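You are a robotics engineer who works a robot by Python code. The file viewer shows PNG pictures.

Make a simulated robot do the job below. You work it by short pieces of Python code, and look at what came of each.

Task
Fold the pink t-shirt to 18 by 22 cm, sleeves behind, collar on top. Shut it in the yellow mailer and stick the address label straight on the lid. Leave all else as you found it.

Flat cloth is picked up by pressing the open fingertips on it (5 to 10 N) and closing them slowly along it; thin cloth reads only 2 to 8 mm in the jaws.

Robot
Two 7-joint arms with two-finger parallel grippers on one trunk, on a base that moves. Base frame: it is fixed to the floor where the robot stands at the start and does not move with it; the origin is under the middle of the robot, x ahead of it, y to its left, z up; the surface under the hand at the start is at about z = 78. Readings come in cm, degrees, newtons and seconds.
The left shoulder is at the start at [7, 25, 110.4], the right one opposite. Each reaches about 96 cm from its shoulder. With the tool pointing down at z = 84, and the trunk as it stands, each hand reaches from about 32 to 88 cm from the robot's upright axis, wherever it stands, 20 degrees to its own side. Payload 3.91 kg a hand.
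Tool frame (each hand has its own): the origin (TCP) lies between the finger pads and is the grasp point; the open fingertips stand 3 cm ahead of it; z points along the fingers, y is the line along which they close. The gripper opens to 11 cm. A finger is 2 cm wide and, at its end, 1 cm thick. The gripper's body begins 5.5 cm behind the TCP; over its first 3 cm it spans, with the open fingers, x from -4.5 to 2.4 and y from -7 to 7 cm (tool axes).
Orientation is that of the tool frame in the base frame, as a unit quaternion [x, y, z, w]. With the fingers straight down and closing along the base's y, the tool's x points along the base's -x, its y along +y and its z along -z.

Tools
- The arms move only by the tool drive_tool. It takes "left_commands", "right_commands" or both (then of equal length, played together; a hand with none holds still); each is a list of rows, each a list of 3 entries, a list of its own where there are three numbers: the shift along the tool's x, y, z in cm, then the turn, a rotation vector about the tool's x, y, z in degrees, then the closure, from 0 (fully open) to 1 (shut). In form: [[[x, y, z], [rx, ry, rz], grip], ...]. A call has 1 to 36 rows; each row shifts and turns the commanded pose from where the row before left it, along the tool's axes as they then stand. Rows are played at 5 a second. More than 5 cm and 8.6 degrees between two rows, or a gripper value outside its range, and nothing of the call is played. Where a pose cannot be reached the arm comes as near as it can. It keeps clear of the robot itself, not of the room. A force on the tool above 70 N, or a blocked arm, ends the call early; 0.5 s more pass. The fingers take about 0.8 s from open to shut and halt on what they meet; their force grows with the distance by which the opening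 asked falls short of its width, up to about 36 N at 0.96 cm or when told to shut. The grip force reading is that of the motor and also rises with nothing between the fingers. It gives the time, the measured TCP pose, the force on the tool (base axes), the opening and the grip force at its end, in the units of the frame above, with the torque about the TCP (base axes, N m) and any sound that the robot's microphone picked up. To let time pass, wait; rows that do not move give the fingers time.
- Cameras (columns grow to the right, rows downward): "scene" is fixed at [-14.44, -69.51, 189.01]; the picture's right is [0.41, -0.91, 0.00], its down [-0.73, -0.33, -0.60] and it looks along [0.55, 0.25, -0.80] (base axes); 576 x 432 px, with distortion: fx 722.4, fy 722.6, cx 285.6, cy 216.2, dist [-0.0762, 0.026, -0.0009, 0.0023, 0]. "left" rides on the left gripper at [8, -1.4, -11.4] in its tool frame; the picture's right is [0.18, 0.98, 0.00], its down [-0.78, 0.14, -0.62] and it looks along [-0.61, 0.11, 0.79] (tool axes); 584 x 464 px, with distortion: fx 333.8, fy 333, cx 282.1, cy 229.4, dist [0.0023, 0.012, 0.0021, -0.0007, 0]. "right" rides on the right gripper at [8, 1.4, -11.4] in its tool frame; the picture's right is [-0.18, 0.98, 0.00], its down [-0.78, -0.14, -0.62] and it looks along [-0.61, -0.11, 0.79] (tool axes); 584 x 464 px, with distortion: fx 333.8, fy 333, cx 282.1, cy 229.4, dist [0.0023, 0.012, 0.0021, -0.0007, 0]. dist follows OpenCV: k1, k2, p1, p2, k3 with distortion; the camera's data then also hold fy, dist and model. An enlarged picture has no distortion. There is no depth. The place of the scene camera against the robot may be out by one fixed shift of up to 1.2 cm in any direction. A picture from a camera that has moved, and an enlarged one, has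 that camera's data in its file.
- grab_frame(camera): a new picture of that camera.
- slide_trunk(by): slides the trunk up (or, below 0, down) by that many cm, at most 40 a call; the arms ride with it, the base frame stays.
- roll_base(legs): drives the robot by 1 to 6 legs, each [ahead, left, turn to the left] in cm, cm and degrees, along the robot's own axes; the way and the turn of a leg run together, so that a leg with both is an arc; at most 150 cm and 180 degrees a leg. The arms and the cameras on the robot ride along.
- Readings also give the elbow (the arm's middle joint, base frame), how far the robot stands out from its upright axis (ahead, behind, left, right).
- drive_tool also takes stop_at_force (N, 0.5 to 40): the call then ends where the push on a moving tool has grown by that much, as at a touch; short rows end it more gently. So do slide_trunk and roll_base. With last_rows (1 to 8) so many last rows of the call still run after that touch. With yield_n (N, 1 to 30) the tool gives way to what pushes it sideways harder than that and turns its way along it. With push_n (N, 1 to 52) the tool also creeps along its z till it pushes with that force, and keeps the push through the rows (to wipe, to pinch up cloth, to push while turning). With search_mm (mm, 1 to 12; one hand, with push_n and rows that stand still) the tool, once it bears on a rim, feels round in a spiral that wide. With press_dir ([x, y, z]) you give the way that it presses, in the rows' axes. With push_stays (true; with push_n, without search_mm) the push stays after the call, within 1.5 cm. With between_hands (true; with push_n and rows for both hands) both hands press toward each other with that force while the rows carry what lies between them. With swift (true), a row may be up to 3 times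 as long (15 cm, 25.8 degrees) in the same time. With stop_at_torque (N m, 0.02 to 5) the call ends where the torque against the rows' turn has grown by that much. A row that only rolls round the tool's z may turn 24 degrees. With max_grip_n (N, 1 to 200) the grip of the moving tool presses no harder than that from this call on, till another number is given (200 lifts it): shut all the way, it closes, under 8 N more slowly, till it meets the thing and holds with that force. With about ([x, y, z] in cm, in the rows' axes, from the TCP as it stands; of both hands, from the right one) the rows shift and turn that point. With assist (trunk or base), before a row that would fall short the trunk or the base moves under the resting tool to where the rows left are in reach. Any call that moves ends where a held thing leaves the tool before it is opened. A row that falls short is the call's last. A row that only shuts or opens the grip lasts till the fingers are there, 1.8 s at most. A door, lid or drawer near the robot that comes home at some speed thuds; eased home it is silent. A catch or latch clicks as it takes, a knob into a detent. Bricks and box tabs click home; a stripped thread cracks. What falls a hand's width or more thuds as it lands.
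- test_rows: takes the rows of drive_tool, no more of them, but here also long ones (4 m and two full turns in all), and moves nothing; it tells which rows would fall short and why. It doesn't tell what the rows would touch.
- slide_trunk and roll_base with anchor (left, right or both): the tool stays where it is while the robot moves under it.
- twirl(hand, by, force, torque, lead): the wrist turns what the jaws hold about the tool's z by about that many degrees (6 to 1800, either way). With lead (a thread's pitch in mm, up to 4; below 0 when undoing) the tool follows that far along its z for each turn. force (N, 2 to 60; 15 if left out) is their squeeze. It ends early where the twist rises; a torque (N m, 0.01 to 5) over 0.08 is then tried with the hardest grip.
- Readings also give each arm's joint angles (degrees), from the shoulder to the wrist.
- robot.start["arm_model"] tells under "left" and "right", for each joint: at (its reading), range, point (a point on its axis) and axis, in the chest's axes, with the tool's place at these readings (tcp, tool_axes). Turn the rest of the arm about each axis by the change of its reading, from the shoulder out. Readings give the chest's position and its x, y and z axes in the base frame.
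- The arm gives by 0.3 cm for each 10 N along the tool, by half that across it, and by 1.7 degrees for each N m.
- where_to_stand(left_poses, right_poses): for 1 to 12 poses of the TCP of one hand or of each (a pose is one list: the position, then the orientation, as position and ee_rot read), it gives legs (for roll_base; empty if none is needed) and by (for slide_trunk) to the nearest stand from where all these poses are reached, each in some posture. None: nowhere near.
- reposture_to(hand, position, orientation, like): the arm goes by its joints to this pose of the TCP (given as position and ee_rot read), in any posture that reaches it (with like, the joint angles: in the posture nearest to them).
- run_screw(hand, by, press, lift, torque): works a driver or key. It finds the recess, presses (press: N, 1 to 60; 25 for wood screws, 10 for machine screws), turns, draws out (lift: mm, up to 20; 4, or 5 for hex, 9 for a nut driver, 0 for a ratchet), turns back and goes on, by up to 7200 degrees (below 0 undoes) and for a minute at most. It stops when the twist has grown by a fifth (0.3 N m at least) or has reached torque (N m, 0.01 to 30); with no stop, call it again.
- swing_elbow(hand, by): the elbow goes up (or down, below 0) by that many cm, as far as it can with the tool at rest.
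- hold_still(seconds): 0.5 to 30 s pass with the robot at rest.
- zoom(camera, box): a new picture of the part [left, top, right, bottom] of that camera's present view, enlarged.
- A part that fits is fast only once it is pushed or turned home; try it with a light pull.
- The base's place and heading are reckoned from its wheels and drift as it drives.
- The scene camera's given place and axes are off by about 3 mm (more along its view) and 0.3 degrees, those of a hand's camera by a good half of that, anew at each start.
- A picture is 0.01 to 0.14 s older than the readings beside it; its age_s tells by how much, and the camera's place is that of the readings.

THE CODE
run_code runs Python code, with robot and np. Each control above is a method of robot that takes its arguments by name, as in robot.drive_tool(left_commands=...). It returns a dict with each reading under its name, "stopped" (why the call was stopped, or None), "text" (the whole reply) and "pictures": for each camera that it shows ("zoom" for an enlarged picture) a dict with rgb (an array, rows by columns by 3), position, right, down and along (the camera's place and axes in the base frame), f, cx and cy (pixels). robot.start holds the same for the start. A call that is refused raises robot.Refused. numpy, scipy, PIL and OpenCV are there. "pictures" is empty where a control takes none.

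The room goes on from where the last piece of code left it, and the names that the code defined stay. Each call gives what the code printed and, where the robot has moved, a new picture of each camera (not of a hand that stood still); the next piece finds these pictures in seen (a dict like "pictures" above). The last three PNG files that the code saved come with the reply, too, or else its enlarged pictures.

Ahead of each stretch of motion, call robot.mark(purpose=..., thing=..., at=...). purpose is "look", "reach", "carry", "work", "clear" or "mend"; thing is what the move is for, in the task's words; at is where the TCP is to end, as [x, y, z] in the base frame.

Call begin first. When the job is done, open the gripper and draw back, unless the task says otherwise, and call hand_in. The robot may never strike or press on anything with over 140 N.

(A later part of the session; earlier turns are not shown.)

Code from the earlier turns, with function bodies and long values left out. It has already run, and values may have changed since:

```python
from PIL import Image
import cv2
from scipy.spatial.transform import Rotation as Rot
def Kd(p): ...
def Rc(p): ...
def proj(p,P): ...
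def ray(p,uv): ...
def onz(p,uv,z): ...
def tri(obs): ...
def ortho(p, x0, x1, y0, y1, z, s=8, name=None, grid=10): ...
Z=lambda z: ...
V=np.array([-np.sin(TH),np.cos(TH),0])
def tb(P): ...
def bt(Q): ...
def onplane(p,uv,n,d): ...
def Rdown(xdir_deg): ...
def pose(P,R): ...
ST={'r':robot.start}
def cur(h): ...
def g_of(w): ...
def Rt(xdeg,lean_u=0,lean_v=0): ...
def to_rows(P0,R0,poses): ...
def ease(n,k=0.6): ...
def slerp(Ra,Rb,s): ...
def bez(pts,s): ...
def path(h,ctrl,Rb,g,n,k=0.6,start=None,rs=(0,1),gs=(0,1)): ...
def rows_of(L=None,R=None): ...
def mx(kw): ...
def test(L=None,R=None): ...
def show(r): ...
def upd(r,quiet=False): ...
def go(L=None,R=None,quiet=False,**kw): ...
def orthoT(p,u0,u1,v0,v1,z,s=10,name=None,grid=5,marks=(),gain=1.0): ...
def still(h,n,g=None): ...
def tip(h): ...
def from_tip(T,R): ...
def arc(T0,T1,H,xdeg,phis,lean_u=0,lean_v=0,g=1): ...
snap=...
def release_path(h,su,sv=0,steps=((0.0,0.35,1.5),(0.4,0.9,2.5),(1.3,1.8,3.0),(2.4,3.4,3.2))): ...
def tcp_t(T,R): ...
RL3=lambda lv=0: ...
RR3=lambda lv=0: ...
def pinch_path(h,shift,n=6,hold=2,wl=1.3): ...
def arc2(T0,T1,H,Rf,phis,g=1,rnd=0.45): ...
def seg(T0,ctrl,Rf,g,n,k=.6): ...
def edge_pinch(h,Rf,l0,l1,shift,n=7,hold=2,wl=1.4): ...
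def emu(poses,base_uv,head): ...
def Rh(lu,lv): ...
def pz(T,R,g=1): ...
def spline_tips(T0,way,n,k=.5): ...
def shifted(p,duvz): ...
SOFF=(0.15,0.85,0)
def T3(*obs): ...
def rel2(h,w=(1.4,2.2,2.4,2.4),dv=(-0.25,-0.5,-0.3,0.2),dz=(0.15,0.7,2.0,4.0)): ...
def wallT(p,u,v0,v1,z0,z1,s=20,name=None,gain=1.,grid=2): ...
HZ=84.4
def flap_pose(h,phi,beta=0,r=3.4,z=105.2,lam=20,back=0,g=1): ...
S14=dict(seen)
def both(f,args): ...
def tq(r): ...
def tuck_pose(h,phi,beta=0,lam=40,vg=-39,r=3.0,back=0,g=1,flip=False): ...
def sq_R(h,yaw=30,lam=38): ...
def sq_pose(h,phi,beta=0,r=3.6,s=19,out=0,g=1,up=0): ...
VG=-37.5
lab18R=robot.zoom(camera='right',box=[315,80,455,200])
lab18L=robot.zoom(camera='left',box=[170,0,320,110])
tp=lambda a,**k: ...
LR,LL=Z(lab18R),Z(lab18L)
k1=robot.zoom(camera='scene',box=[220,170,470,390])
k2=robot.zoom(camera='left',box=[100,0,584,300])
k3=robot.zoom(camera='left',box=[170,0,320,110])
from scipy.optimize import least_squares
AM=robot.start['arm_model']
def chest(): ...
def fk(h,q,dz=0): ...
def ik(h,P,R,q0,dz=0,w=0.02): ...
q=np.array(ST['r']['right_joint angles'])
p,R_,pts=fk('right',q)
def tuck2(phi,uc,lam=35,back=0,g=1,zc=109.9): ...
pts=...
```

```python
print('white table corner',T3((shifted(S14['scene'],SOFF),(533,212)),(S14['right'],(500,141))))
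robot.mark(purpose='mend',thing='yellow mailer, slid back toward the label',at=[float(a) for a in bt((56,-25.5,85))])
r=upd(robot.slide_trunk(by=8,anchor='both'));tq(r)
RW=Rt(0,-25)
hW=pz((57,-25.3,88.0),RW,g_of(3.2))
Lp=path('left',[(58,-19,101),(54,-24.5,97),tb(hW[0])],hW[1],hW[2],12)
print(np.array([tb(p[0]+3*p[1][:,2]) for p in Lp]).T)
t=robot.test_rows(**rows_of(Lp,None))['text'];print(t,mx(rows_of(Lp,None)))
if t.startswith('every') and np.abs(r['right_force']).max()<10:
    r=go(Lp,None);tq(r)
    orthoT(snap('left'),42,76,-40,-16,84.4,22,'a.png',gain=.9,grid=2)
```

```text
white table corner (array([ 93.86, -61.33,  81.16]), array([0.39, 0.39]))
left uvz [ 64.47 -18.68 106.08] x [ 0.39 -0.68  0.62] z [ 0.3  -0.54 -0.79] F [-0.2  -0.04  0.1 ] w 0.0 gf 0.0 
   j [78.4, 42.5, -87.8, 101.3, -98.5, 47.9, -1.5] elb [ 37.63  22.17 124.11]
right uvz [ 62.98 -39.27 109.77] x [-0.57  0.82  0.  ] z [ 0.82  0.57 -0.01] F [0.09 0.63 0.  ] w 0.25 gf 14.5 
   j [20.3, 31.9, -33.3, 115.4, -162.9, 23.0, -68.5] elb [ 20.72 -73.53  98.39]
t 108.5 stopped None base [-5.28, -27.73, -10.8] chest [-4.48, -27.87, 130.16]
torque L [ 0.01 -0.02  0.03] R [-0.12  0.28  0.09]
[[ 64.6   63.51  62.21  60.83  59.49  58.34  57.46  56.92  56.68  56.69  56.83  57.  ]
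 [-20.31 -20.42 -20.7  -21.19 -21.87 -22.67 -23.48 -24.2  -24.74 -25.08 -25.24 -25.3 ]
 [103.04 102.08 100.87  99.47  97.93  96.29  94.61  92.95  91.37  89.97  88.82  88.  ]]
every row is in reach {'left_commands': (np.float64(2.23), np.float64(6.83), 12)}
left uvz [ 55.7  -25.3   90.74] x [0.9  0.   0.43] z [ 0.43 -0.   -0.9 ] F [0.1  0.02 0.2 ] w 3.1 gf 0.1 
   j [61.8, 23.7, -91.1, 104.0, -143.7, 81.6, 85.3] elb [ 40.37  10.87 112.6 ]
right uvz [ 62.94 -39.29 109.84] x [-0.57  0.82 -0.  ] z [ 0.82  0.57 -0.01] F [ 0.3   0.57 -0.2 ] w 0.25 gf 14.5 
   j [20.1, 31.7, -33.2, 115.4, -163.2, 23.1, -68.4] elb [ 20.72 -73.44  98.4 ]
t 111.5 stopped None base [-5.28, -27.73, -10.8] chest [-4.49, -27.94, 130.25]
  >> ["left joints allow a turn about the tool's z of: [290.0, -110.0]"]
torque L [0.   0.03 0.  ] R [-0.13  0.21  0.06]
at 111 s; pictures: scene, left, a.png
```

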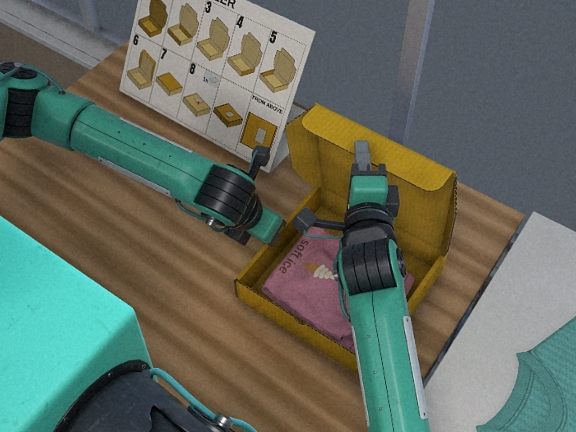

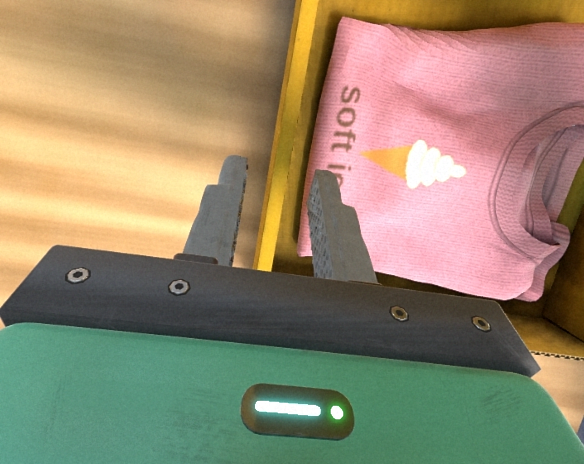

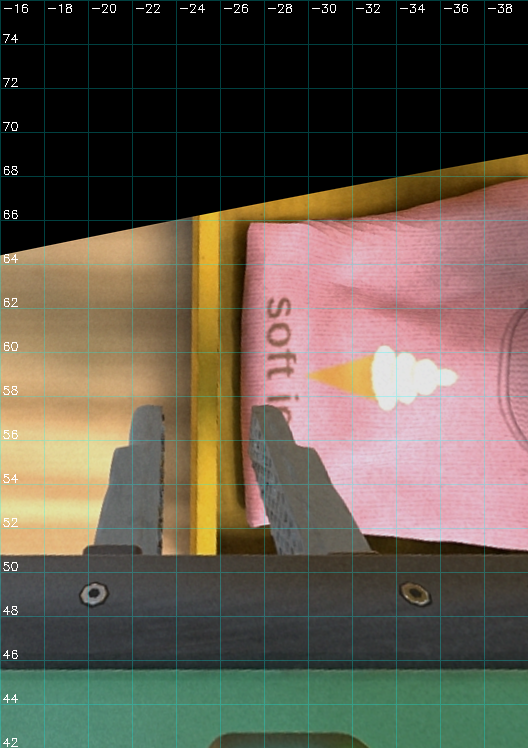

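```python
TLh=tip('left')
Lp=[pz(TLh+(np.array([58.5,-25.45,82.4])-TLh)*s,RW,g_of(3.2-0.9*s)) for s in ease(5)];Lp+=[(Lp[-1][0],RW,g_of(1.6))]+[(Lp[-1][0],RW,1)]*3
r=go(Lp,None,max_grip_n=10);tq(r)
if 0.5<r['left_width']<1.2 and np.abs(r['left_force']).max()<8:
    T0=tip('left');ss=ease(12,.7)
    Lp=[pz(T0+np.array([-9.0*s,0,0]),RW,1) for s in ss]
    Rp=[tuck2(90+39*s,68.45-4.2*s,zc=109.85) for s in ss]
    t=robot.test_rows(**rows_of(Lp,Rp))['text'];print(t,mx(rows_of(Lp,Rp)))
    if t.startswith('every'):
        robot.mark(purpose='work',thing="yellow mailer, hold it and fold the lid's front flap in",at=[float(a) for a in Rp[-1][0]])
        r=go(Lp,Rp);tq(r)
```

```text
left uvz [ 57.22 -25.52  85.15] x [ 0.91 -0.01  0.42] z [ 0.42 -0.   -0.91] F [-0.82 -1.58  2.1 ] w 0.92 gf 17.2 
   j [58.3, 21.7, -92.5, 95.8, -146.5, 75.3, 83.1] elb [ 39.61   9.62 110.29]
right uvz [ 62.94 -39.25 109.83] x [-0.57  0.82  0.  ] z [ 0.82  0.57 -0.01] F [ 0.46  2.43 -0.1 ] w 0.25 gf 14.9 
   j [20.2, 31.7, -33.3, 115.4, -163.2, 23.1, -68.4] elb [ 20.69 -73.34  98.42]
t 114.4 stopped None base [-5.28, -27.73, -10.8] chest [-4.51, -27.94, 130.25]
  >> ["left joints allow a turn about the tool's z of: [290.0, -110.0]"]
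torque L [-0.06 -0.02 -0.02] R [-0.12  0.24  0.05]
every row is in reach {'left_commands': (np.float64(1.04), np.float64(0.39), 12), 'right_commands': (np.float64(0.54), np.float64(4.51), 12)}
left uvz [ 48.28 -25.58  85.3 ] x [0.91 0.   0.42] z [ 0.42  0.   -0.91] F [ 1.81 -3.12  3.3 ] w 0.92 gf 17.1 
   j [54.8, 23.7, -95.7, 108.6, -152.3, 83.1, 92.5] elb [ 37.85  10.92 108.59]
right uvz [ 60.04 -39.24 106.38] x [-0.45  0.82 -0.36] z [0.64 0.57 0.52] F [ 0.21  3.19 -0.2 ] w 0.25 gf 15.3 
   j [15.7, 30.7, -39.9, 100.0, -152.0, -29.1, -108.5] elb [ 18.22 -72.7   97.  ]
t 117.2 stopped None base [-5.28, -27.73, -10.8] chest [-4.53, -27.95, 130.33]
  >> ["left joints allow a turn about the tool's z of: [310.0, -90.0]", "right joints allow a turn about the tool's z of: [310.0, -70.0]"]
torque L [-0.04  0.06  0.04] R [-0.11  0.17  0.08]
at 117 s; pictures: scene, right, left
```

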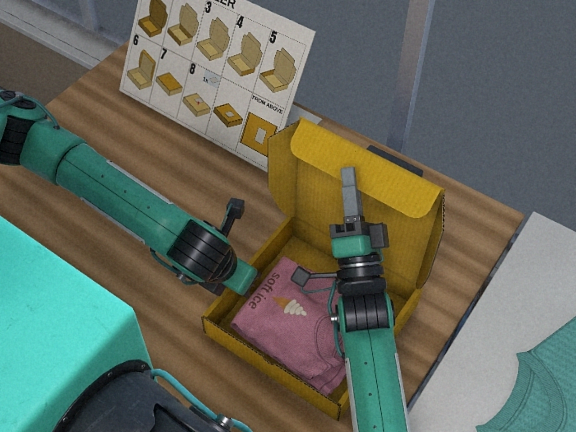

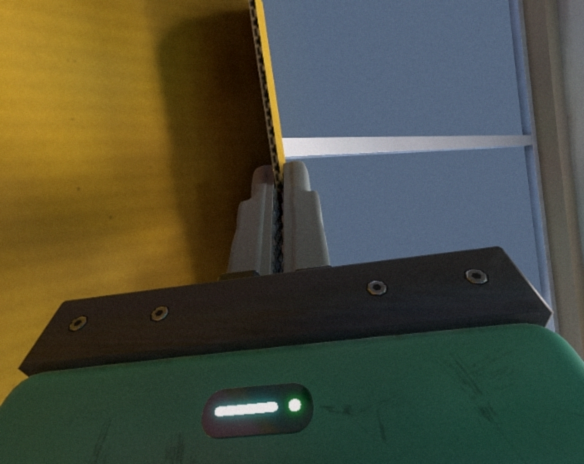

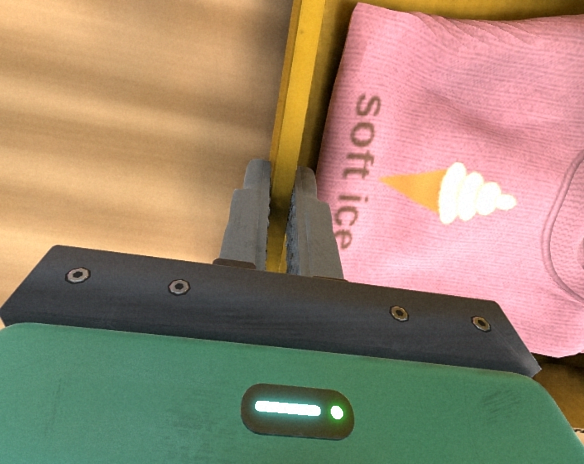

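```python
S20=dict(seen)
Rp=[tuck2(a,64.25,zc=109.85) for a in (126,120,112,104,96,88,80)]+[tuck2(73,64.25,g=g_of(1.2)),tuck2(68,64.25,g=g_of(2.6),back=.5),tuck2(64,64.25,g=g_of(3),back=2.3),tuck2(61,64.25,g=g_of(3),back=4.6)]
CRE={'left':np.array([64.1,-26.2]),'right':np.array([64.4,-51.8])}
hL=sq_pose('left',60,out=3,up=1);hR=sq_pose('right',60,out=3,up=1)
Rp+=path('right',[(51,-47,116),(55,-62,115),tb(hR[0])],hR[1],1,13,start=Rp[-1],k=.4,gs=(.3,.9))
T0=tip('left')
Lp=[pz(T0,RW,1)]*8+[pz(T0,RW,g_of(2.2)),pz(T0+np.array([-.3,0,1]),RW,g_of(2.6)),pz(T0+np.array([-.6,0,3]),RW,g_of(2.6))]
Lp+=path('left',[(48,-24,95),(55,-17,104),tb(hL[0])],hL[1],1,13,start=Lp[-1],k=.4,gs=(.3,.9))
for Q in(Lp,Rp): print(np.array([tb(p[0]+3*p[1][:,2]) for p in Q[9:]]).T.round(1))
t=robot.test_rows(**rows_of(Lp,Rp))['text'];print(t,mx(rows_of(Lp,Rp)))
if t.startswith('every'):
    robot.mark(purpose='reach',thing="yellow mailer, outside of the lid's side flaps",at=[float(a) for a in hR[0]])
    r=go(Lp,Rp);tq(r)
```

```text
[[ 49.2  48.9  49.1  49.4  49.9  50.6  51.6  52.8  54.2  55.6  57.1  58.4  59.6  60.7  61.5]
 [-25.6 -25.6 -25.4 -25.  -24.5 -23.8 -23.  -22.2 -21.4 -20.7 -20.2 -19.9 -19.9 -20.1 -20.4]
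 [ 83.6  85.6  86.7  88.   89.6  91.4  93.4  95.4  97.3  99.1 100.6 101.8 102.7 103.4 103.8]]
[[ 59.9  58.3  57.6  56.8  56.2  55.8  55.7  55.9  56.4  57.1  58.   59.   60.   61.   61.8]
 [-38.8 -40.1 -41.  -42.3 -44.  -46.1 -48.4 -50.8 -53.1 -55.1 -56.6 -57.5 -58.  -58.  -57.6]
 [112.  113.2 113.3 113.4 113.5 113.4 113.1 112.6 111.8 110.8 109.5 108.1 106.6 105.1 103.8]]
every row is in reach {'left_commands': (np.float64(2.56), np.float64(5.78), 24), 'right_commands': (np.float64(2.46), np.float64(8.0), 24)}
left uvz [ 60.45 -18.72 106.13] x [ 0.39 -0.68  0.62] z [ 0.31 -0.53 -0.79] F [-0.23  0.16  0.7 ] w 0.0 gf 1.5 
   j [81.3, 45.4, -92.8, 109.4, -103.7, 45.8, 6.8] elb [ 36.53  23.69 125.69]
right uvz [ 60.79 -59.26 106.1 ] x [0.39 0.68 0.62] z [ 0.32  0.54 -0.78] F [-0.31  0.04  0.2 ] w 0.0 gf 6.9 
   j [25.8, 29.7, -0.4, 104.2, -116.6, 99.0, -38.9] elb [ 24.09 -73.09  99.91]
t 122.5 stopped None base [-5.28, -27.73, -10.8] chest [-4.47, -27.94, 130.24]
  >> ["left joints allow a turn about the tool's z of: [180.0, -170.0]", "right joints allow a turn about the tool's z of: [220.0, -140.0]"]
torque L [0.04 0.01 0.02] R [-0.03 -0.01 -0.02]
at 122 s; pictures: scene, right, left
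```

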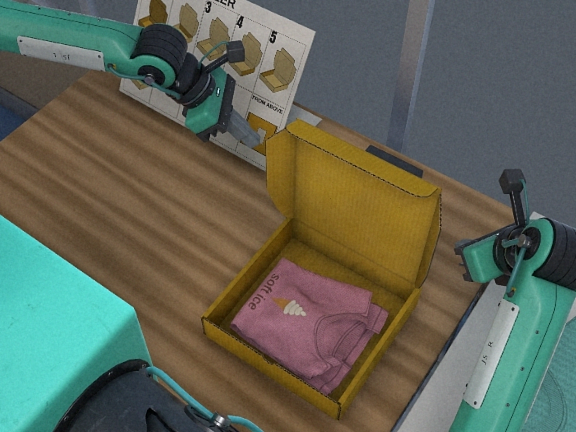

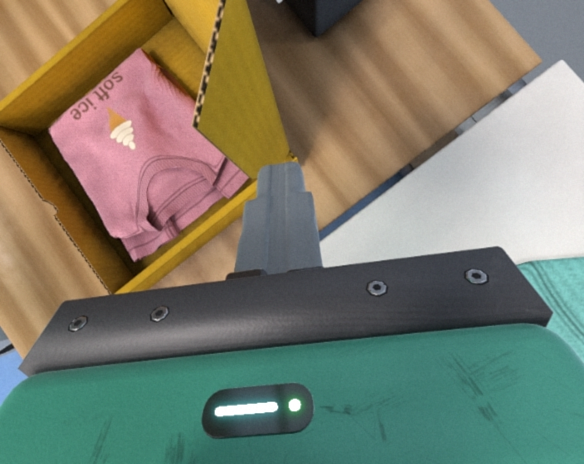

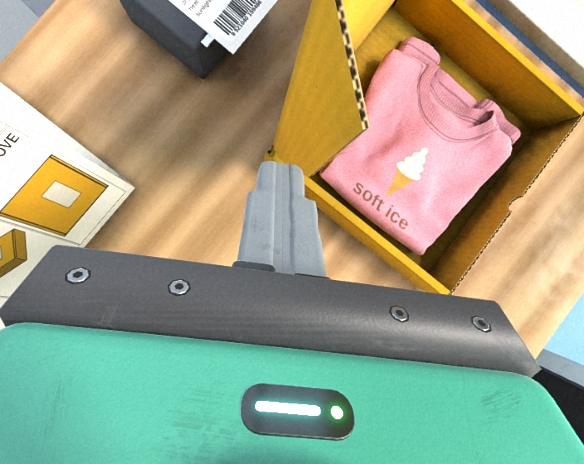

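```python
S21=dict(seen)
print('L tip',tb(onz(seen['left'],[(366,128)],107.3)),'rim',tb(onz(seen['left'],[(268,152),(447,293),(583,113)],84.4)))
print('R tip',tb(onz(seen['right'],[(195,125)],107.3)),'rim',tb(onz(seen['right'],[(297,161),(120,292),(0,113)],84.4)))
k1=robot.zoom(camera='scene',box=[255,105,455,305])
```

```text
L tip [[ 59.92 -23.35 107.3 ]] rim [[ 64.41 -25.04  84.4 ]
 [ 38.93 -25.38  84.4 ]
 [ 38.81 -51.99  84.4 ]]
R tip [[ 60.42 -54.51 107.3 ]] rim [[ 64.58 -53.55  84.4 ]
 [ 40.11 -52.52  84.4 ]
 [ 41.37 -27.25  84.4 ]]
at 122 s; pictures: 190_zoom.png
```

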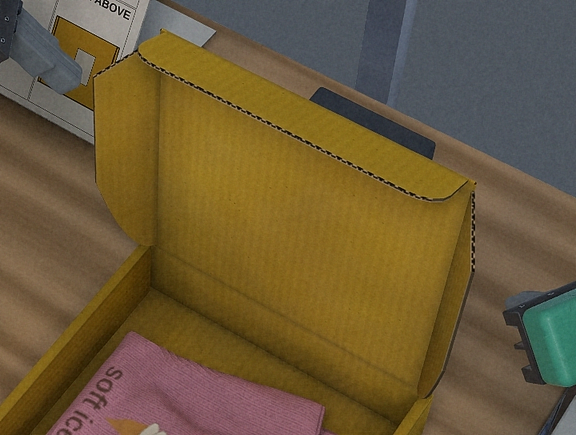

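```python
CRE={'left':np.array([64.3,-26.1]),'right':np.array([64.65,-51.85])}
seq=[((60,),dict(out=2.4,up=.7)),((60,),dict(out=1.4,up=.3)),((60,),dict(out=.4)),((68,),{}),((78,),{}),((88,),{}),((95,),{}),((98,1),{}),((98,4),{}),((98,9),{}),((98,15),{}),((98,21),{}),((98,27),{}),((98,32),{}),((98,35),{})]
Lp,Rp=both(sq_pose,seq)
Lq,Rq=both(sq_pose,seq+[((98,b),{}) for b in (45,55,65,70)])
t=robot.test_rows(**rows_of(Lq,Rq))['text'];print(t,mx(rows_of(Lp,Rp)))
if t.startswith('every'):
    robot.mark(purpose='work',thing="yellow mailer, shut the lid with its side flaps inside",at=[float(a) for a in Rq[-1][0]])
    r=go(Lp,Rp);tq(r)
```

```text
every row is in reach {'left_commands': (np.float64(2.02), np.float64(0.49), 15), 'right_commands': (np.float64(2.02), np.float64(0.89), 15)}
left uvz [ 49.85 -23.93  99.75] x [ 0.4  -0.68  0.62] z [ 0.31 -0.53 -0.79] F [0.22 2.08 1.1 ] w 0.0 gf 1.7 
   j [72.2, 42.3, -96.1, 122.2, -129.7, 47.8, 30.8] elb [ 36.83  22.13 120.69]
right uvz [ 50.28 -54.12  99.78] x [0.4  0.68 0.61] z [ 0.3   0.53 -0.79] F [-0.55 -1.94  2.  ] w 0.0 gf 7.4 
   j [7.2, 30.9, -1.5, 121.0, -119.0, 91.5, -33.3] elb [ 13.54 -73.76  96.49]
t 125.9 stopped None base [-5.28, -27.73, -10.8] chest [-4.58, -27.92, 130.3]
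  >> ["left joints allow a turn about the tool's z of: [260.0, -210.0]", "right joints allow a turn about the tool's z of: [220.0, -150.0]"]
torque L [ 0.06 -0.04  0.04] R [-0.03  0.04  0.04]
at 126 s; pictures: scene, right, left
```

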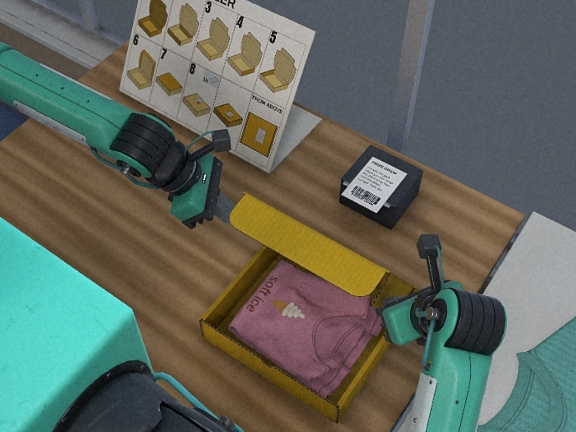

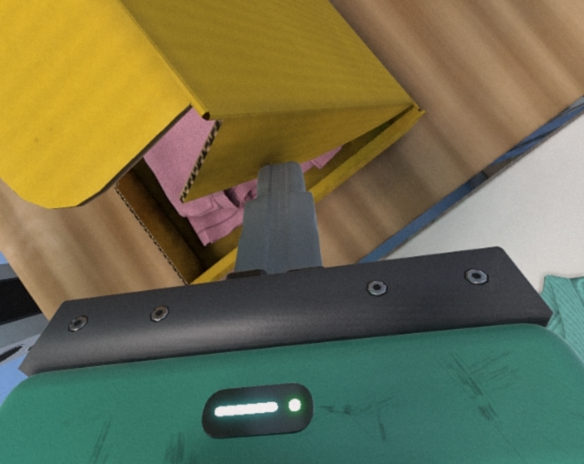

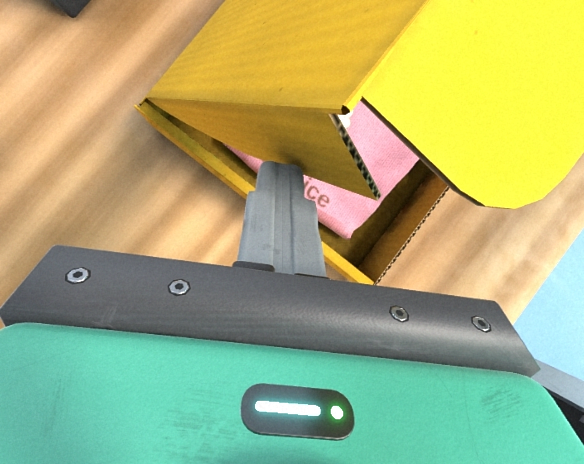

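```python
S22=dict(seen)
k1=robot.zoom(camera='left',box=[120,60,420,300]);k2=robot.zoom(camera='right',box=[150,70,450,310])
def lidpt(h,uh,vc,beta,s,r=0,phi=90):
    sg=1 if h=='left' else -1;b=np.radians(beta);p=np.radians(phi);d=r*np.sin(p)
    return bt((uh-s*np.sin(b)-d*np.cos(b),vc+sg*r*np.cos(p),HZ+s*np.cos(b)-d*np.sin(b)))
def fit_side(h,pic,hinge,corner,ftip,x0):
    def f(x):
        return np.r_[proj(pic,lidpt(h,x[0],x[1],x[2],0))-hinge,proj(pic,lidpt(h,x[0],x[1],x[2],25.4))-corner,proj(pic,lidpt(h,x[0],x[1],x[2],22.9,5.25,x[3]))-ftip]
    s=least_squares(f,x0);return s.x.round(2),s.fun.round(1)
print(fit_side('left',seen['left'],(146,99),(346,110),(378,197),[64,-26,35,98]))
print(fit_side('right',seen['right'],(413,105),(207,117),(183,201),[64,-52,35,98]))
```

```text
(array([ 63.74, -26.16,  31.43,  95.54]), array([ 2.7, -2.1, -0.9,  0.5,  0.1,  0.1]))
(array([ 63.9 , -51.93,  30.87,  94.97]), array([ 0.1, -3.8,  1.8, -0.2, -3.1,  2.1]))
at 126 s; pictures: 194_zoom.png, 195_zoom.png
```

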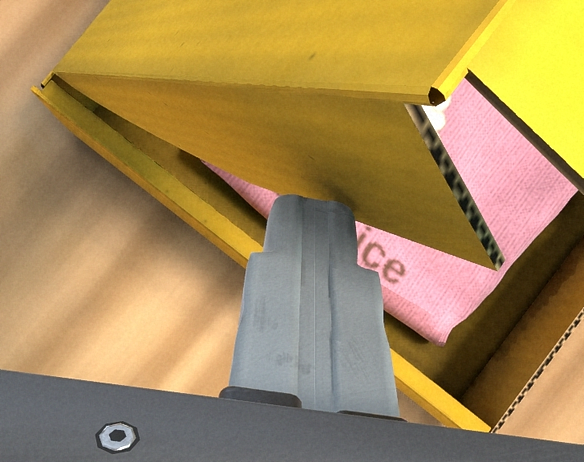

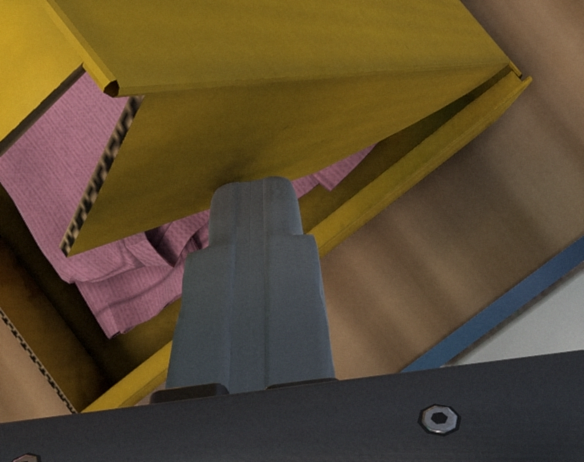

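```python
CRE={'left':np.array([63.75,-26.1]),'right':np.array([64.05,-51.85])}
seq=[((98,b),dict(r=4.25,s=18.45)) for b in (32.5,35.5,39.5,44,48.5,53,57,61,64.5,67.5,70,71.5,72)]
Lp,Rp=both(sq_pose,seq)
print(tb(sq_pose('left',98,31.3,r=4.25,s=18.45)[0]),tb(cur('left')[0]))
t=robot.test_rows(**rows_of(Lp,Rp))['text'];print(t,mx(rows_of(Lp,Rp)))
if t.startswith('every'):
    r=go(Lp,Rp);tq(r)
```

```text
[ 50.06 -24.03  99.73] [ 49.85 -23.93  99.75]
every row is in reach {'left_commands': (np.float64(1.49), np.float64(0.22), 13), 'right_commands': (np.float64(1.49), np.float64(0.27), 13)}
left uvz [ 44.42 -24.06  87.8 ] x [ 0.39 -0.68  0.62] z [ 0.31 -0.53 -0.79] F [0.35 1.39 0.8 ] w 0.0 gf 1.7 
   j [56.6, 41.1, -99.6, 118.8, -150.4, 43.2, 36.3] elb [ 33.5   21.49 112.81]
right uvz [ 44.74 -53.9   87.88] x [0.39 0.68 0.61] z [ 0.3   0.53 -0.79] F [ 0.67 -1.91  0.8 ] w 0.0 gf 6.8 
   j [-9.4, 28.4, -1.5, 118.1, -124.5, 77.7, -45.2] elb [  3.46 -72.21  95.3 ]
t 128.8 stopped None base [-5.28, -27.73, -10.8] chest [-4.62, -27.9, 130.34]
  >> ["left joints allow a turn about the tool's z of: [240.0, -220.0]", "right joints allow a turn about the tool's z of: [150.0, -150.0]"]
torque L [ 0.05 -0.    0.03] R [-0.05  0.03  0.  ]
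at 129 s; pictures: scene, right, left
```

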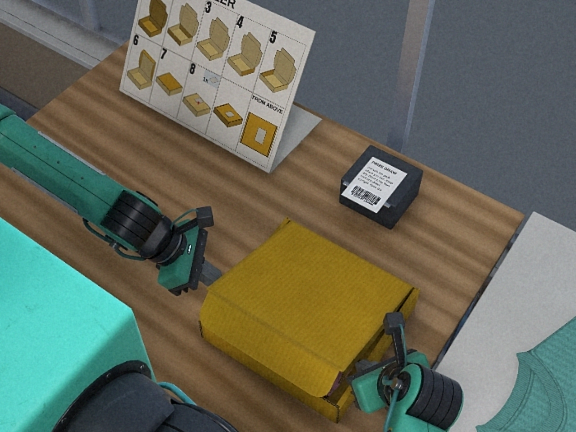

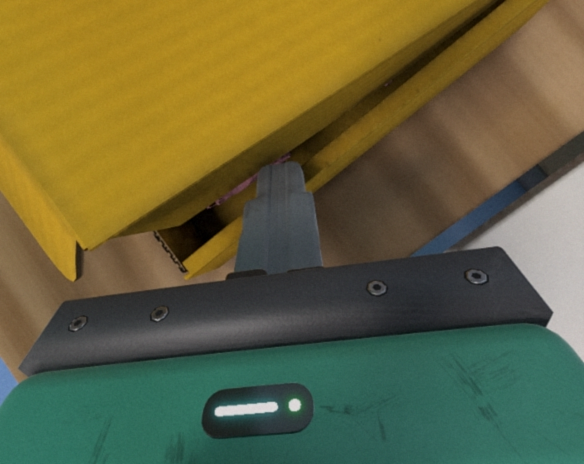

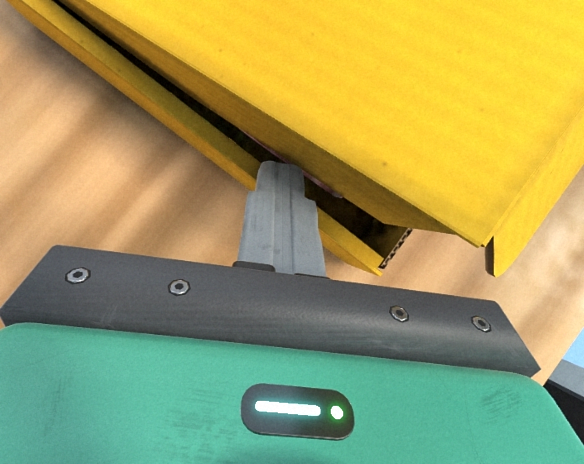

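```python
S23=dict(seen)
def fit_side2(h,pic,rim,corner,ftip,x0):
    sg=1 if h=='left' else -1
    def f(x):
        return np.r_[proj(pic,bt((x[0]-25.55,x[1]+sg*1.05,HZ)))-rim,proj(pic,lidpt(h,x[0],x[1],x[2],25.4))-corner,proj(pic,lidpt(h,x[0],x[1],x[2],22.9,5.25,x[3]))-ftip]
    s=least_squares(f,x0);return s.x.round(2),s.fun.round(1)
print(fit_side2('left',seen['left'],(381,275),(485,246),(384,224),[64,-26,70,98]))
print(fit_side2('right',seen['right'],(186,280),(84,249),(181,225),[64,-52,70,98]))
RS=Rt(270,6,22)
T0=tip('left');R0_=cur('left')[1]
way=[T0+np.array([0,1.2,0.1]),T0+np.array([2,2.6,3]),(54,-25,92.5),(63,-33,92),(66.6,-38.6,88),(66.6,-39,84)]
Lp=[pz(T,slerp(R0_,RS,np.clip((s-.1)/.7,0,1))) for s,T in spline_tips(T0,way,18,.7)]
t=robot.test_rows(**rows_of(Lp+[pz((65.2,-39,81.7),RS)],None))['text'];print(t,mx(rows_of(Lp,None)))
if t.startswith('every'):
    robot.mark(purpose='reach',thing="yellow mailer, behind its back wall",at=[float(a) for a in pz((65.2,-39,81.7),RS)[0]])
    r=go(Lp,None);tq(r)
    Image.fromarray(snap('right')['rgb']).save('a.png')
```

```text
(array([ 63.6 , -26.25,  69.46,  93.36]), array([-1.8, -3.3, -0.8,  0.4,  2.7,  2. ]))
(array([ 64.13, -51.94,  69.26,  94.84]), array([ 2.5, -6. , -0.1,  2.1, -1.9,  1.4]))
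every row is in reach {'left_commands': (np.float64(3.2), np.float64(3.97), 18)}
left uvz [ 66.94 -38.    86.69] x [ 0.02 -0.93  0.38] z [-0.11 -0.38 -0.92] F [-0.12  0.08  0.5 ] w 0.0 gf 1.7 
   j [71.1, 0.5, -99.4, 48.3, -76.5, 58.5, -48.7] elb [ 45.11  -5.02 117.08]
right uvz [ 44.74 -53.92  87.88] x [0.39 0.68 0.62] z [ 0.31  0.53 -0.79] F [0.2  0.04 0.2 ] w 0.0 gf 6.6 
   j [-9.7, 28.3, -1.5, 118.5, -124.9, 77.4, -44.9] elb [  3.25 -72.15  95.2 ]
t 132.8 stopped None base [-5.28, -27.73, -10.8] chest [-4.55, -28.08, 130.29]
  >> ["left joints allow a turn about the tool's z of: [120.0, -230.0]"]
torque L [ 0.04 -0.02  0.02] R [-0.03  0.04  0.01]
at 133 s; pictures: scene, left, a.png
```

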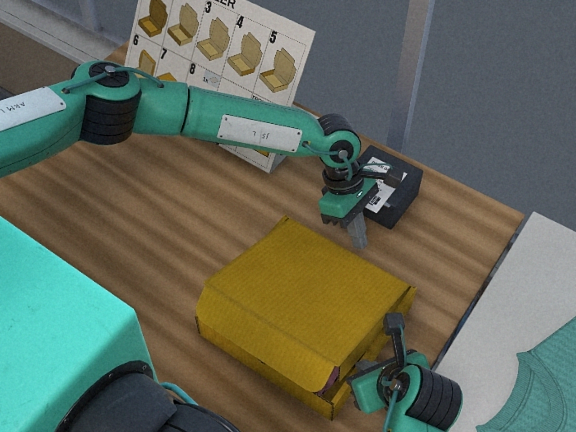

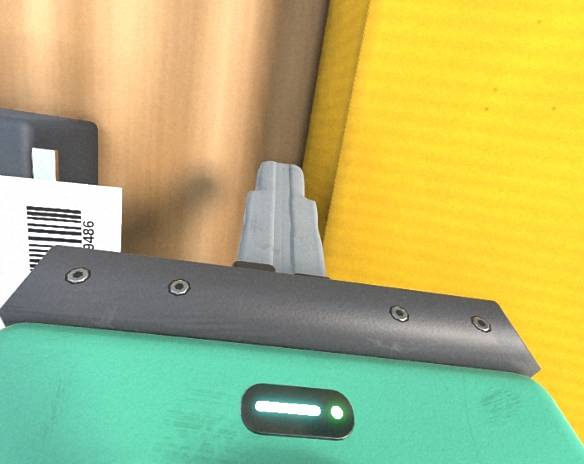

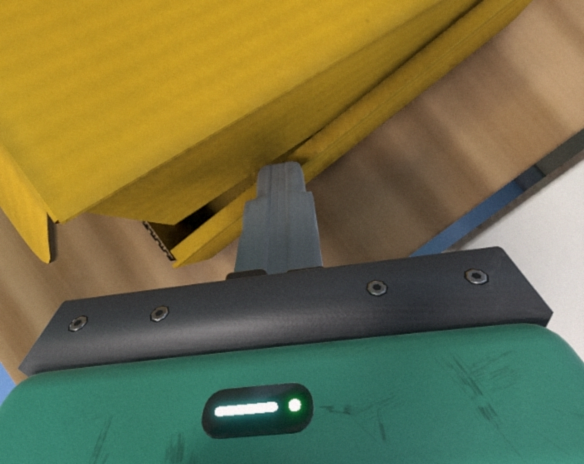

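```python
S24=dict(seen);pr=snap('right')
print(fit_side2('right',pr,(175,268),(57,222),(174,224),[64,-51,70,90]))
print('back bottom',tb(onz(seen['left'],[(329,0),(304,160)],78.2)),'hinge',tb(onz(seen['left'],[(371,0),(326,225)],84.5)))
k1=robot.zoom(camera='scene',box=[185,200,425,430])
sc2=shifted(seen['scene'],SOFF)
print(tb(onz(sc2,[(196,317),(287,216),(414,288)],84.4)),tb(onz(sc2,[(199,335),(332,420)],78)))
```

```text
(array([ 64.08, -51.1 ,  68.33,  86.88]), array([ 2.8, -5.1, -0.7,  2. , -0.9,  0.7]))
back bottom [[ 64.16 -49.15  78.2 ]
 [ 64.11 -39.84  78.2 ]] hinge [[ 63.92 -47.2   84.5 ]
 [ 64.03 -37.16  84.5 ]]
[[ 38.29 -24.49  84.4 ]
 [ 64.03 -24.82  84.4 ]
 [ 63.81 -51.2   84.4 ]] [[ 38.25 -24.35  78.  ]
 [ 38.6  -51.34  78.  ]]
at 133 s; pictures: 204_zoom.png
```

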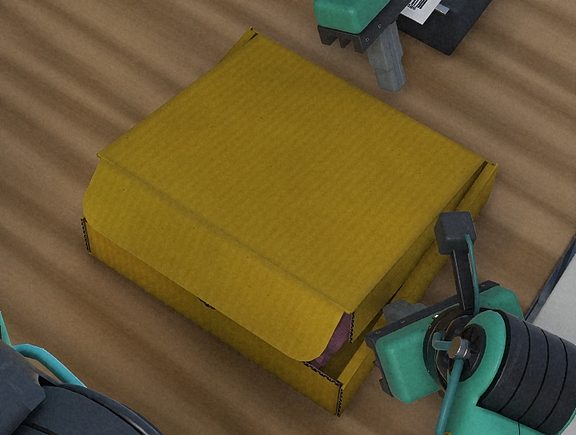

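```python
UHr=64.1;VC=-38.2;HZr=84.35
def corner_pose(eps,phi,lean,w=4.2,back=0,r=3.2):
    e=np.radians(eps);Cc=np.array([UHr-25.5*np.cos(e),HZr+25.5*np.sin(e)]);a=np.radians(180-eps+phi)
    f=np.array([np.cos(a),np.sin(a)]);nf=np.array([np.sin(a),-np.cos(a)]);l=np.radians(lean)
    P1=Cc+r*f+0.12*nf;T=P1+w/2*np.array([np.cos(l),np.sin(l)])-back*np.array([np.sin(l),-np.cos(l)])
    return pz((T[0],VC,T[1]),Rt(90,-lean),g_of(w))
hR=corner_pose(21.5,62,32,back=2.5);Th=tb(hR[0]+3*hR[1][:,2]);print(Th)
T0=tip('right');R0_=cur('right')[1]
way=[T0+np.array([-.2,-1.3,0.4]),(43.5,-55.3,90),(39.5,-53,96.5),(37.6,-45,97.5),Th]
Rp=[pz(T,slerp(R0_,hR[1],np.clip((s-.1)/.7,0,1)),1+(hR[2]-1)*np.clip((s-.35)/.4,0,1)) for s,T in spline_tips(T0,way,16,.7)]
TL=tip('left');Lp=[pz(TL+(np.array([65.3,-38.2,81.7])-TL)*s,RS) for s in ease(6)];Lp+=[Lp[-1]]*10
Rq=Rp+[corner_pose(21.5,p,32) for p in (64,85,104)]+[corner_pose(9.5,104,42),corner_pose(0,104,42)]
t=robot.test_rows(**rows_of(Lp+[Lp[-1]]*5,Rq))['text'];print(t,mx(rows_of(Lp,Rp)))
if t.startswith('every'):
    robot.mark(purpose='reach',thing="yellow mailer, the lid's front flap",at=[float(a) for a in corner_pose(21.5,64,32)[0]])
    r=go(Lp,Rp);tq(r)
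```

```text
[ 38.32 -38.2   94.94]
right hand would fall short: row 8, 9, 10, 11, 12, 13, 14, 15, 16 (row 8: joint 4 at its end (1 is at the shoulder); short by 0.5 cm and 2.0 degrees; another posture of the arm reaches the last pose; with assist the robot looks for a place from which the rows are in reach) {'left_commands': (np.float64(0.6), np.float64(0.25), 16), 'right_commands': (np.float64(3.08), np.float64(6.39), 16)}
at 133 s; pictures: scene
```

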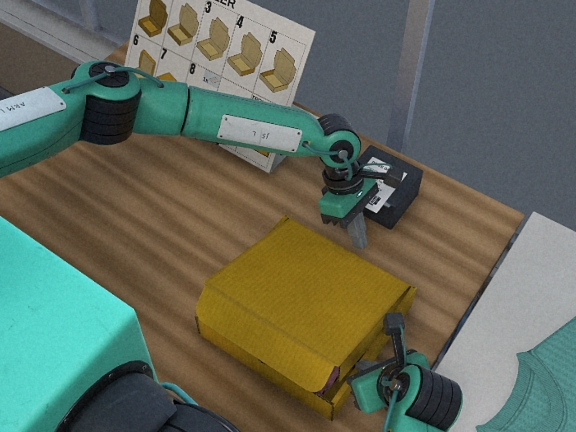

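```python
hR=corner_pose(21.5,62,18,w=5.0,back=2.0);Th=tb(hR[0]+3*hR[1][:,2]);print(Th)
way=[T0+np.array([0,-1.4,0.5]),(45.5,-55,91),(44,-51,96),(41.5,-43,96.8),Th]
Rp=[pz(T,slerp(R0_,hR[1],np.clip((s-.1)/.7,0,1)),1+(hR[2]-1)*np.clip((s-.4)/.45,0,1)) for s,T in spline_tips(T0,way,16,.7)]
Rq=Rp+[corner_pose(21.5,p,l,w=w) for p,l,w in ((64,18,5),(85,25,4.6),(104,31,4.2))]+[corner_pose(9.5,104,42),corner_pose(0,104,42)]
t=robot.test_rows(**rows_of(Lp+[Lp[-1]]*5,Rq))['text'];print(t,mx(rows_of(Lp,Rp)))
print(np.array([tb(p[0]+3*p[1][:,2]) for p in Rp]).T.round(1))
if t.startswith('every'):
    robot.mark(purpose='reach',thing="yellow mailer, the lid's front flap",at=[float(a) for a in corner_pose(21.5,64,18,w=5)[0]])
    r=go(Lp,Rp);tq(r)
```

```text
[ 39.62 -38.2   94.38]
every row is in reach {'left_commands': (np.float64(0.6), np.float64(0.25), 16), 'right_commands': (np.float64(2.83), np.float64(5.9), 16)}
[[ 45.7  45.7  45.6  45.6  45.5  45.2  44.5  43.9  43.2  42.5  41.9  41.2  40.7  40.2  39.9  39.6]
 [-53.1 -53.8 -54.4 -54.8 -55.  -54.2 -52.5 -50.7 -48.5 -46.2 -44.  -42.3 -40.8 -39.6 -38.8 -38.2]
 [ 85.7  86.2  87.3  89.2  91.2  93.2  95.1  96.1  96.4  96.7  96.8  96.7  96.2  95.5  94.8  94.4]]
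left uvz [ 65.63 -37.11  84.5 ] x [ 0.02 -0.93  0.38] z [-0.11 -0.38 -0.92] F [-0.31  0.04  0.1 ] w 0.0 gf 1.6 
   j [69.6, 2.3, -100.4, 51.1, -77.8, 56.2, -47.6] elb [ 44.78  -3.77 116.01]
right uvz [ 38.7  -38.13  97.19] x [-0.  1. -0.] z [ 0.31 -0.   -0.95] F [-0.14  0.18 -0.1 ] w 4.99 gf 0.1 
   j [38.8, 32.2, -69.5, 135.6, -148.0, 108.9, -8.8] elb [ 29.59 -73.08 103.6 ]
t 136.4 stopped None base [-5.28, -27.73, -10.8] chest [-4.45, -28.01, 130.24]
  >> ["left joints allow a turn about the tool's z of: [120.0, -240.0]", "right joints allow a turn about the tool's z of: [190.0, -220.0]"]
torque L [ 0.02 -0.04  0.04] R [-0.03 -0.02  0.  ]
at 136 s; pictures: scene, right, left
```

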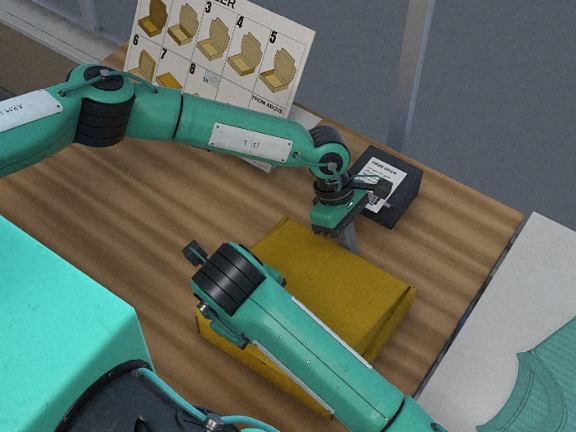

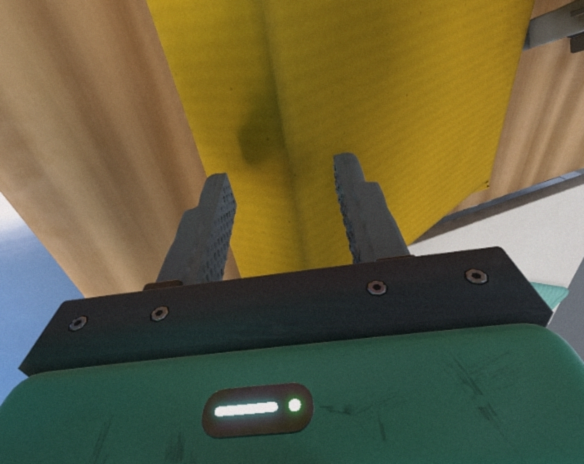

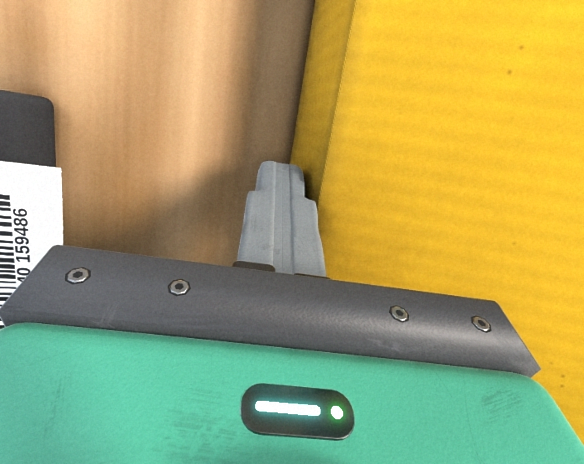

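```python
S25=dict(seen)
def draw_model(pic,eps,phi,name,uh=None,gain=1.3):
    uh=UHr if uh is None else uh
    im=np.clip(pic['rgb']*gain,0,255).astype(np.uint8).copy()
    e=np.radians(eps);Cc=np.array([uh-25.5*np.cos(e),HZr+25.5*np.sin(e)]);a=np.radians(180-eps+phi);Ft=Cc+5.55*np.array([np.cos(a),np.sin(a)])
    for (u,z),col in((Cc,(255,0,0)),(Ft,(0,0,255)),((uh,HZr),(0,255,0)),((uh-25.6,HZr),(255,255,255))):
        for v in np.arange(-50.5,-25,1.5):
            x,y=proj(pic,bt((u,v,z)))
            if abs(x)<2000: cv2.circle(im,(int(round(x)),int(round(y))),1,col,-1)
    Image.fromarray(im).save(name)
draw_model(seen['right'],21.5,64,'a.png')
draw_model(shifted(Z(k1),SOFF),21.5,64,'b.png',uh=63.9)
```

```text
at 136 s; pictures: a.png, b.png
```

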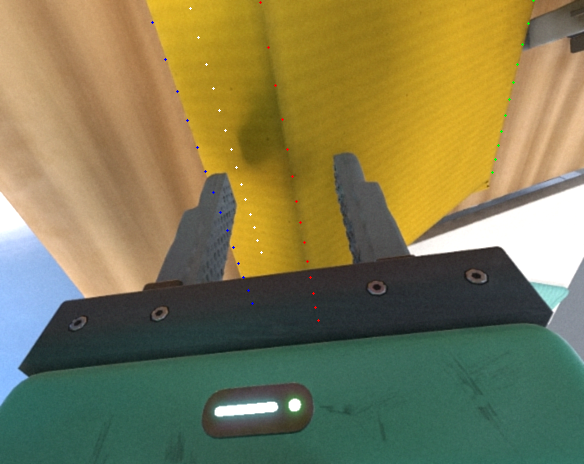

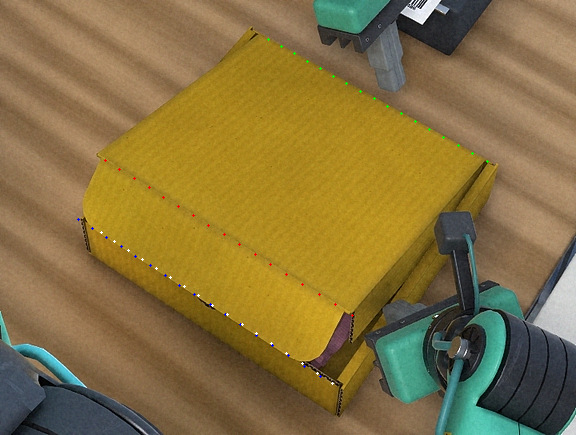

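```python
Rp=[corner_pose(21.5,62,18,w=5,back=1.3),corner_pose(21.5,62,18.5,w=5,back=.4)]
Rp+=[corner_pose(e,p,l,w=w) for e,p,l,w in ((21.5,68,20,5),(21.5,77,23,4.6),(21.3,86,26,4.6),(20.8,95,29,4.2),(19.8,102,32,4.2),(18.3,106,34,4.2),(16.6,108,36,4.2),(15.3,108,37,4.2),(15,108,37.3,4.2))]
t=robot.test_rows(**rows_of(None,Rp))['text'];print(t,mx(rows_of(None,Rp)))
if t.startswith('every'):
    robot.mark(purpose='work',thing="yellow mailer, tuck the front flap in and shut the lid",at=[float(a) for a in corner_pose(9.5,104,42)[0]])
    r=go(None,Rp);tq(r)
    draw_model(snap('right'),15,108,'a.png');draw_model(shifted(snap('scene'),SOFF),15,108,'b.png',uh=63.9)
```

```text
every row is in reach {'right_commands': (np.float64(0.88), np.float64(3.0), 11)}
left uvz [ 65.73 -37.04  84.55] x [ 0.02 -0.93  0.38] z [-0.1  -0.38 -0.92] F [3.45 0.04 0.2 ] w 0.0 gf 2.2 
   j [69.7, 2.4, -100.4, 51.2, -77.8, 56.2, -47.6] elb [ 44.77  -3.66 116.01]
right uvz [ 39.23 -38.2   91.5 ] x [0. 1. 0.] z [ 0.6  0.  -0.8] F [-3.32  1.41  2.  ] w 4.27 gf 2.4 
   j [71.7, 28.2, -121.6, 133.2, -164.0, 92.0, 29.5] elb [ 41.07 -70.8  117.9 ]
t 138.9 stopped None base [-5.28, -27.73, -10.8] chest [-4.44, -28.0, 130.21]
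  >> ["right joints allow a turn about the tool's z of: [140.0, -230.0]"]
torque L [ 0.02 -0.05  0.01] R [ 0.01  0.03 -0.01]
at 139 s; pictures: scene, right, a.png, b.png
```

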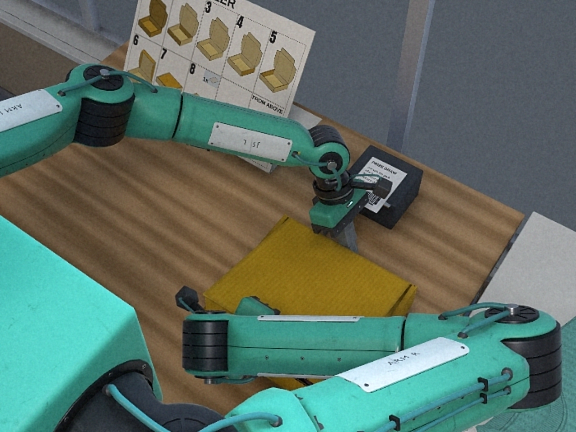

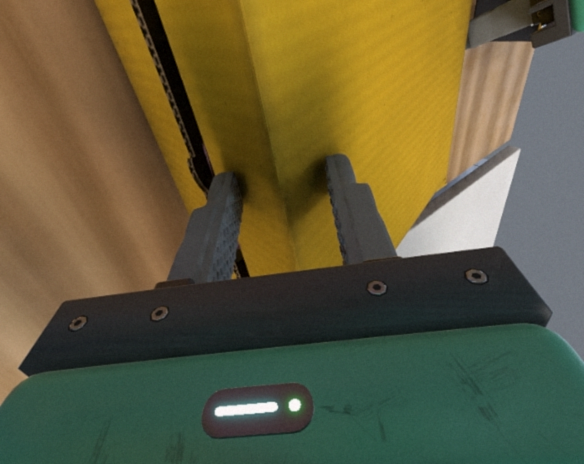

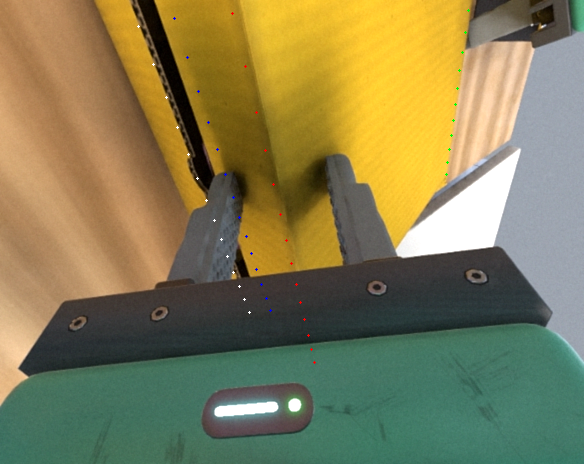

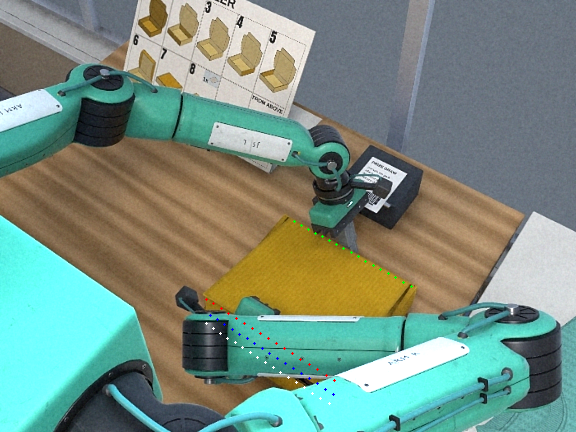

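```python
Rp=[corner_pose(e,p,l,w=4.2) for e,p,l in ((14.7,112,37.5),(13.6,114,38),(12.3,114,38),(11,113,38),(9.8,111,38),(9.2,109,38))]
t=robot.test_rows(**rows_of(None,Rp))['text'];print(t,mx(rows_of(None,Rp)))
if t.startswith('every'):
    r=go(None,Rp,stop_at_force=8);tq(r)
    k1=robot.zoom(camera='right',box=[90,0,390,280])
```

```text
every row is in reach {'right_commands': (np.float64(0.57), np.float64(0.57), 6)}
left uvz [ 65.73 -37.02  84.56] x [ 0.02 -0.93  0.38] z [-0.1  -0.38 -0.92] F [3.06 0.48 0.7 ] w 0.0 gf 1.3 
   j [69.7, 2.3, -100.4, 51.2, -77.8, 56.2, -47.6] elb [ 44.77  -3.66 116.01]
right uvz [ 39.24 -38.25  88.95] x [ 0.  1. -0.] z [ 0.62 -0.   -0.79] F [-2.86  0.58  2.1 ] w 4.3 gf 4.0 
   j [77.4, 21.6, -132.4, 130.1, -164.2, 88.8, 40.1] elb [ 43.74 -66.74 120.8 ]
t 140.5 stopped None base [-5.27, -27.73, -10.8] chest [-4.43, -27.98, 130.25]
  >> ["right joints allow a turn about the tool's z of: [130.0, -230.0]"]
torque L [ 0.02 -0.08  0.02] R [-0.   -0.05  0.  ]
at 141 s; pictures: scene, right, 217_zoom.png
```

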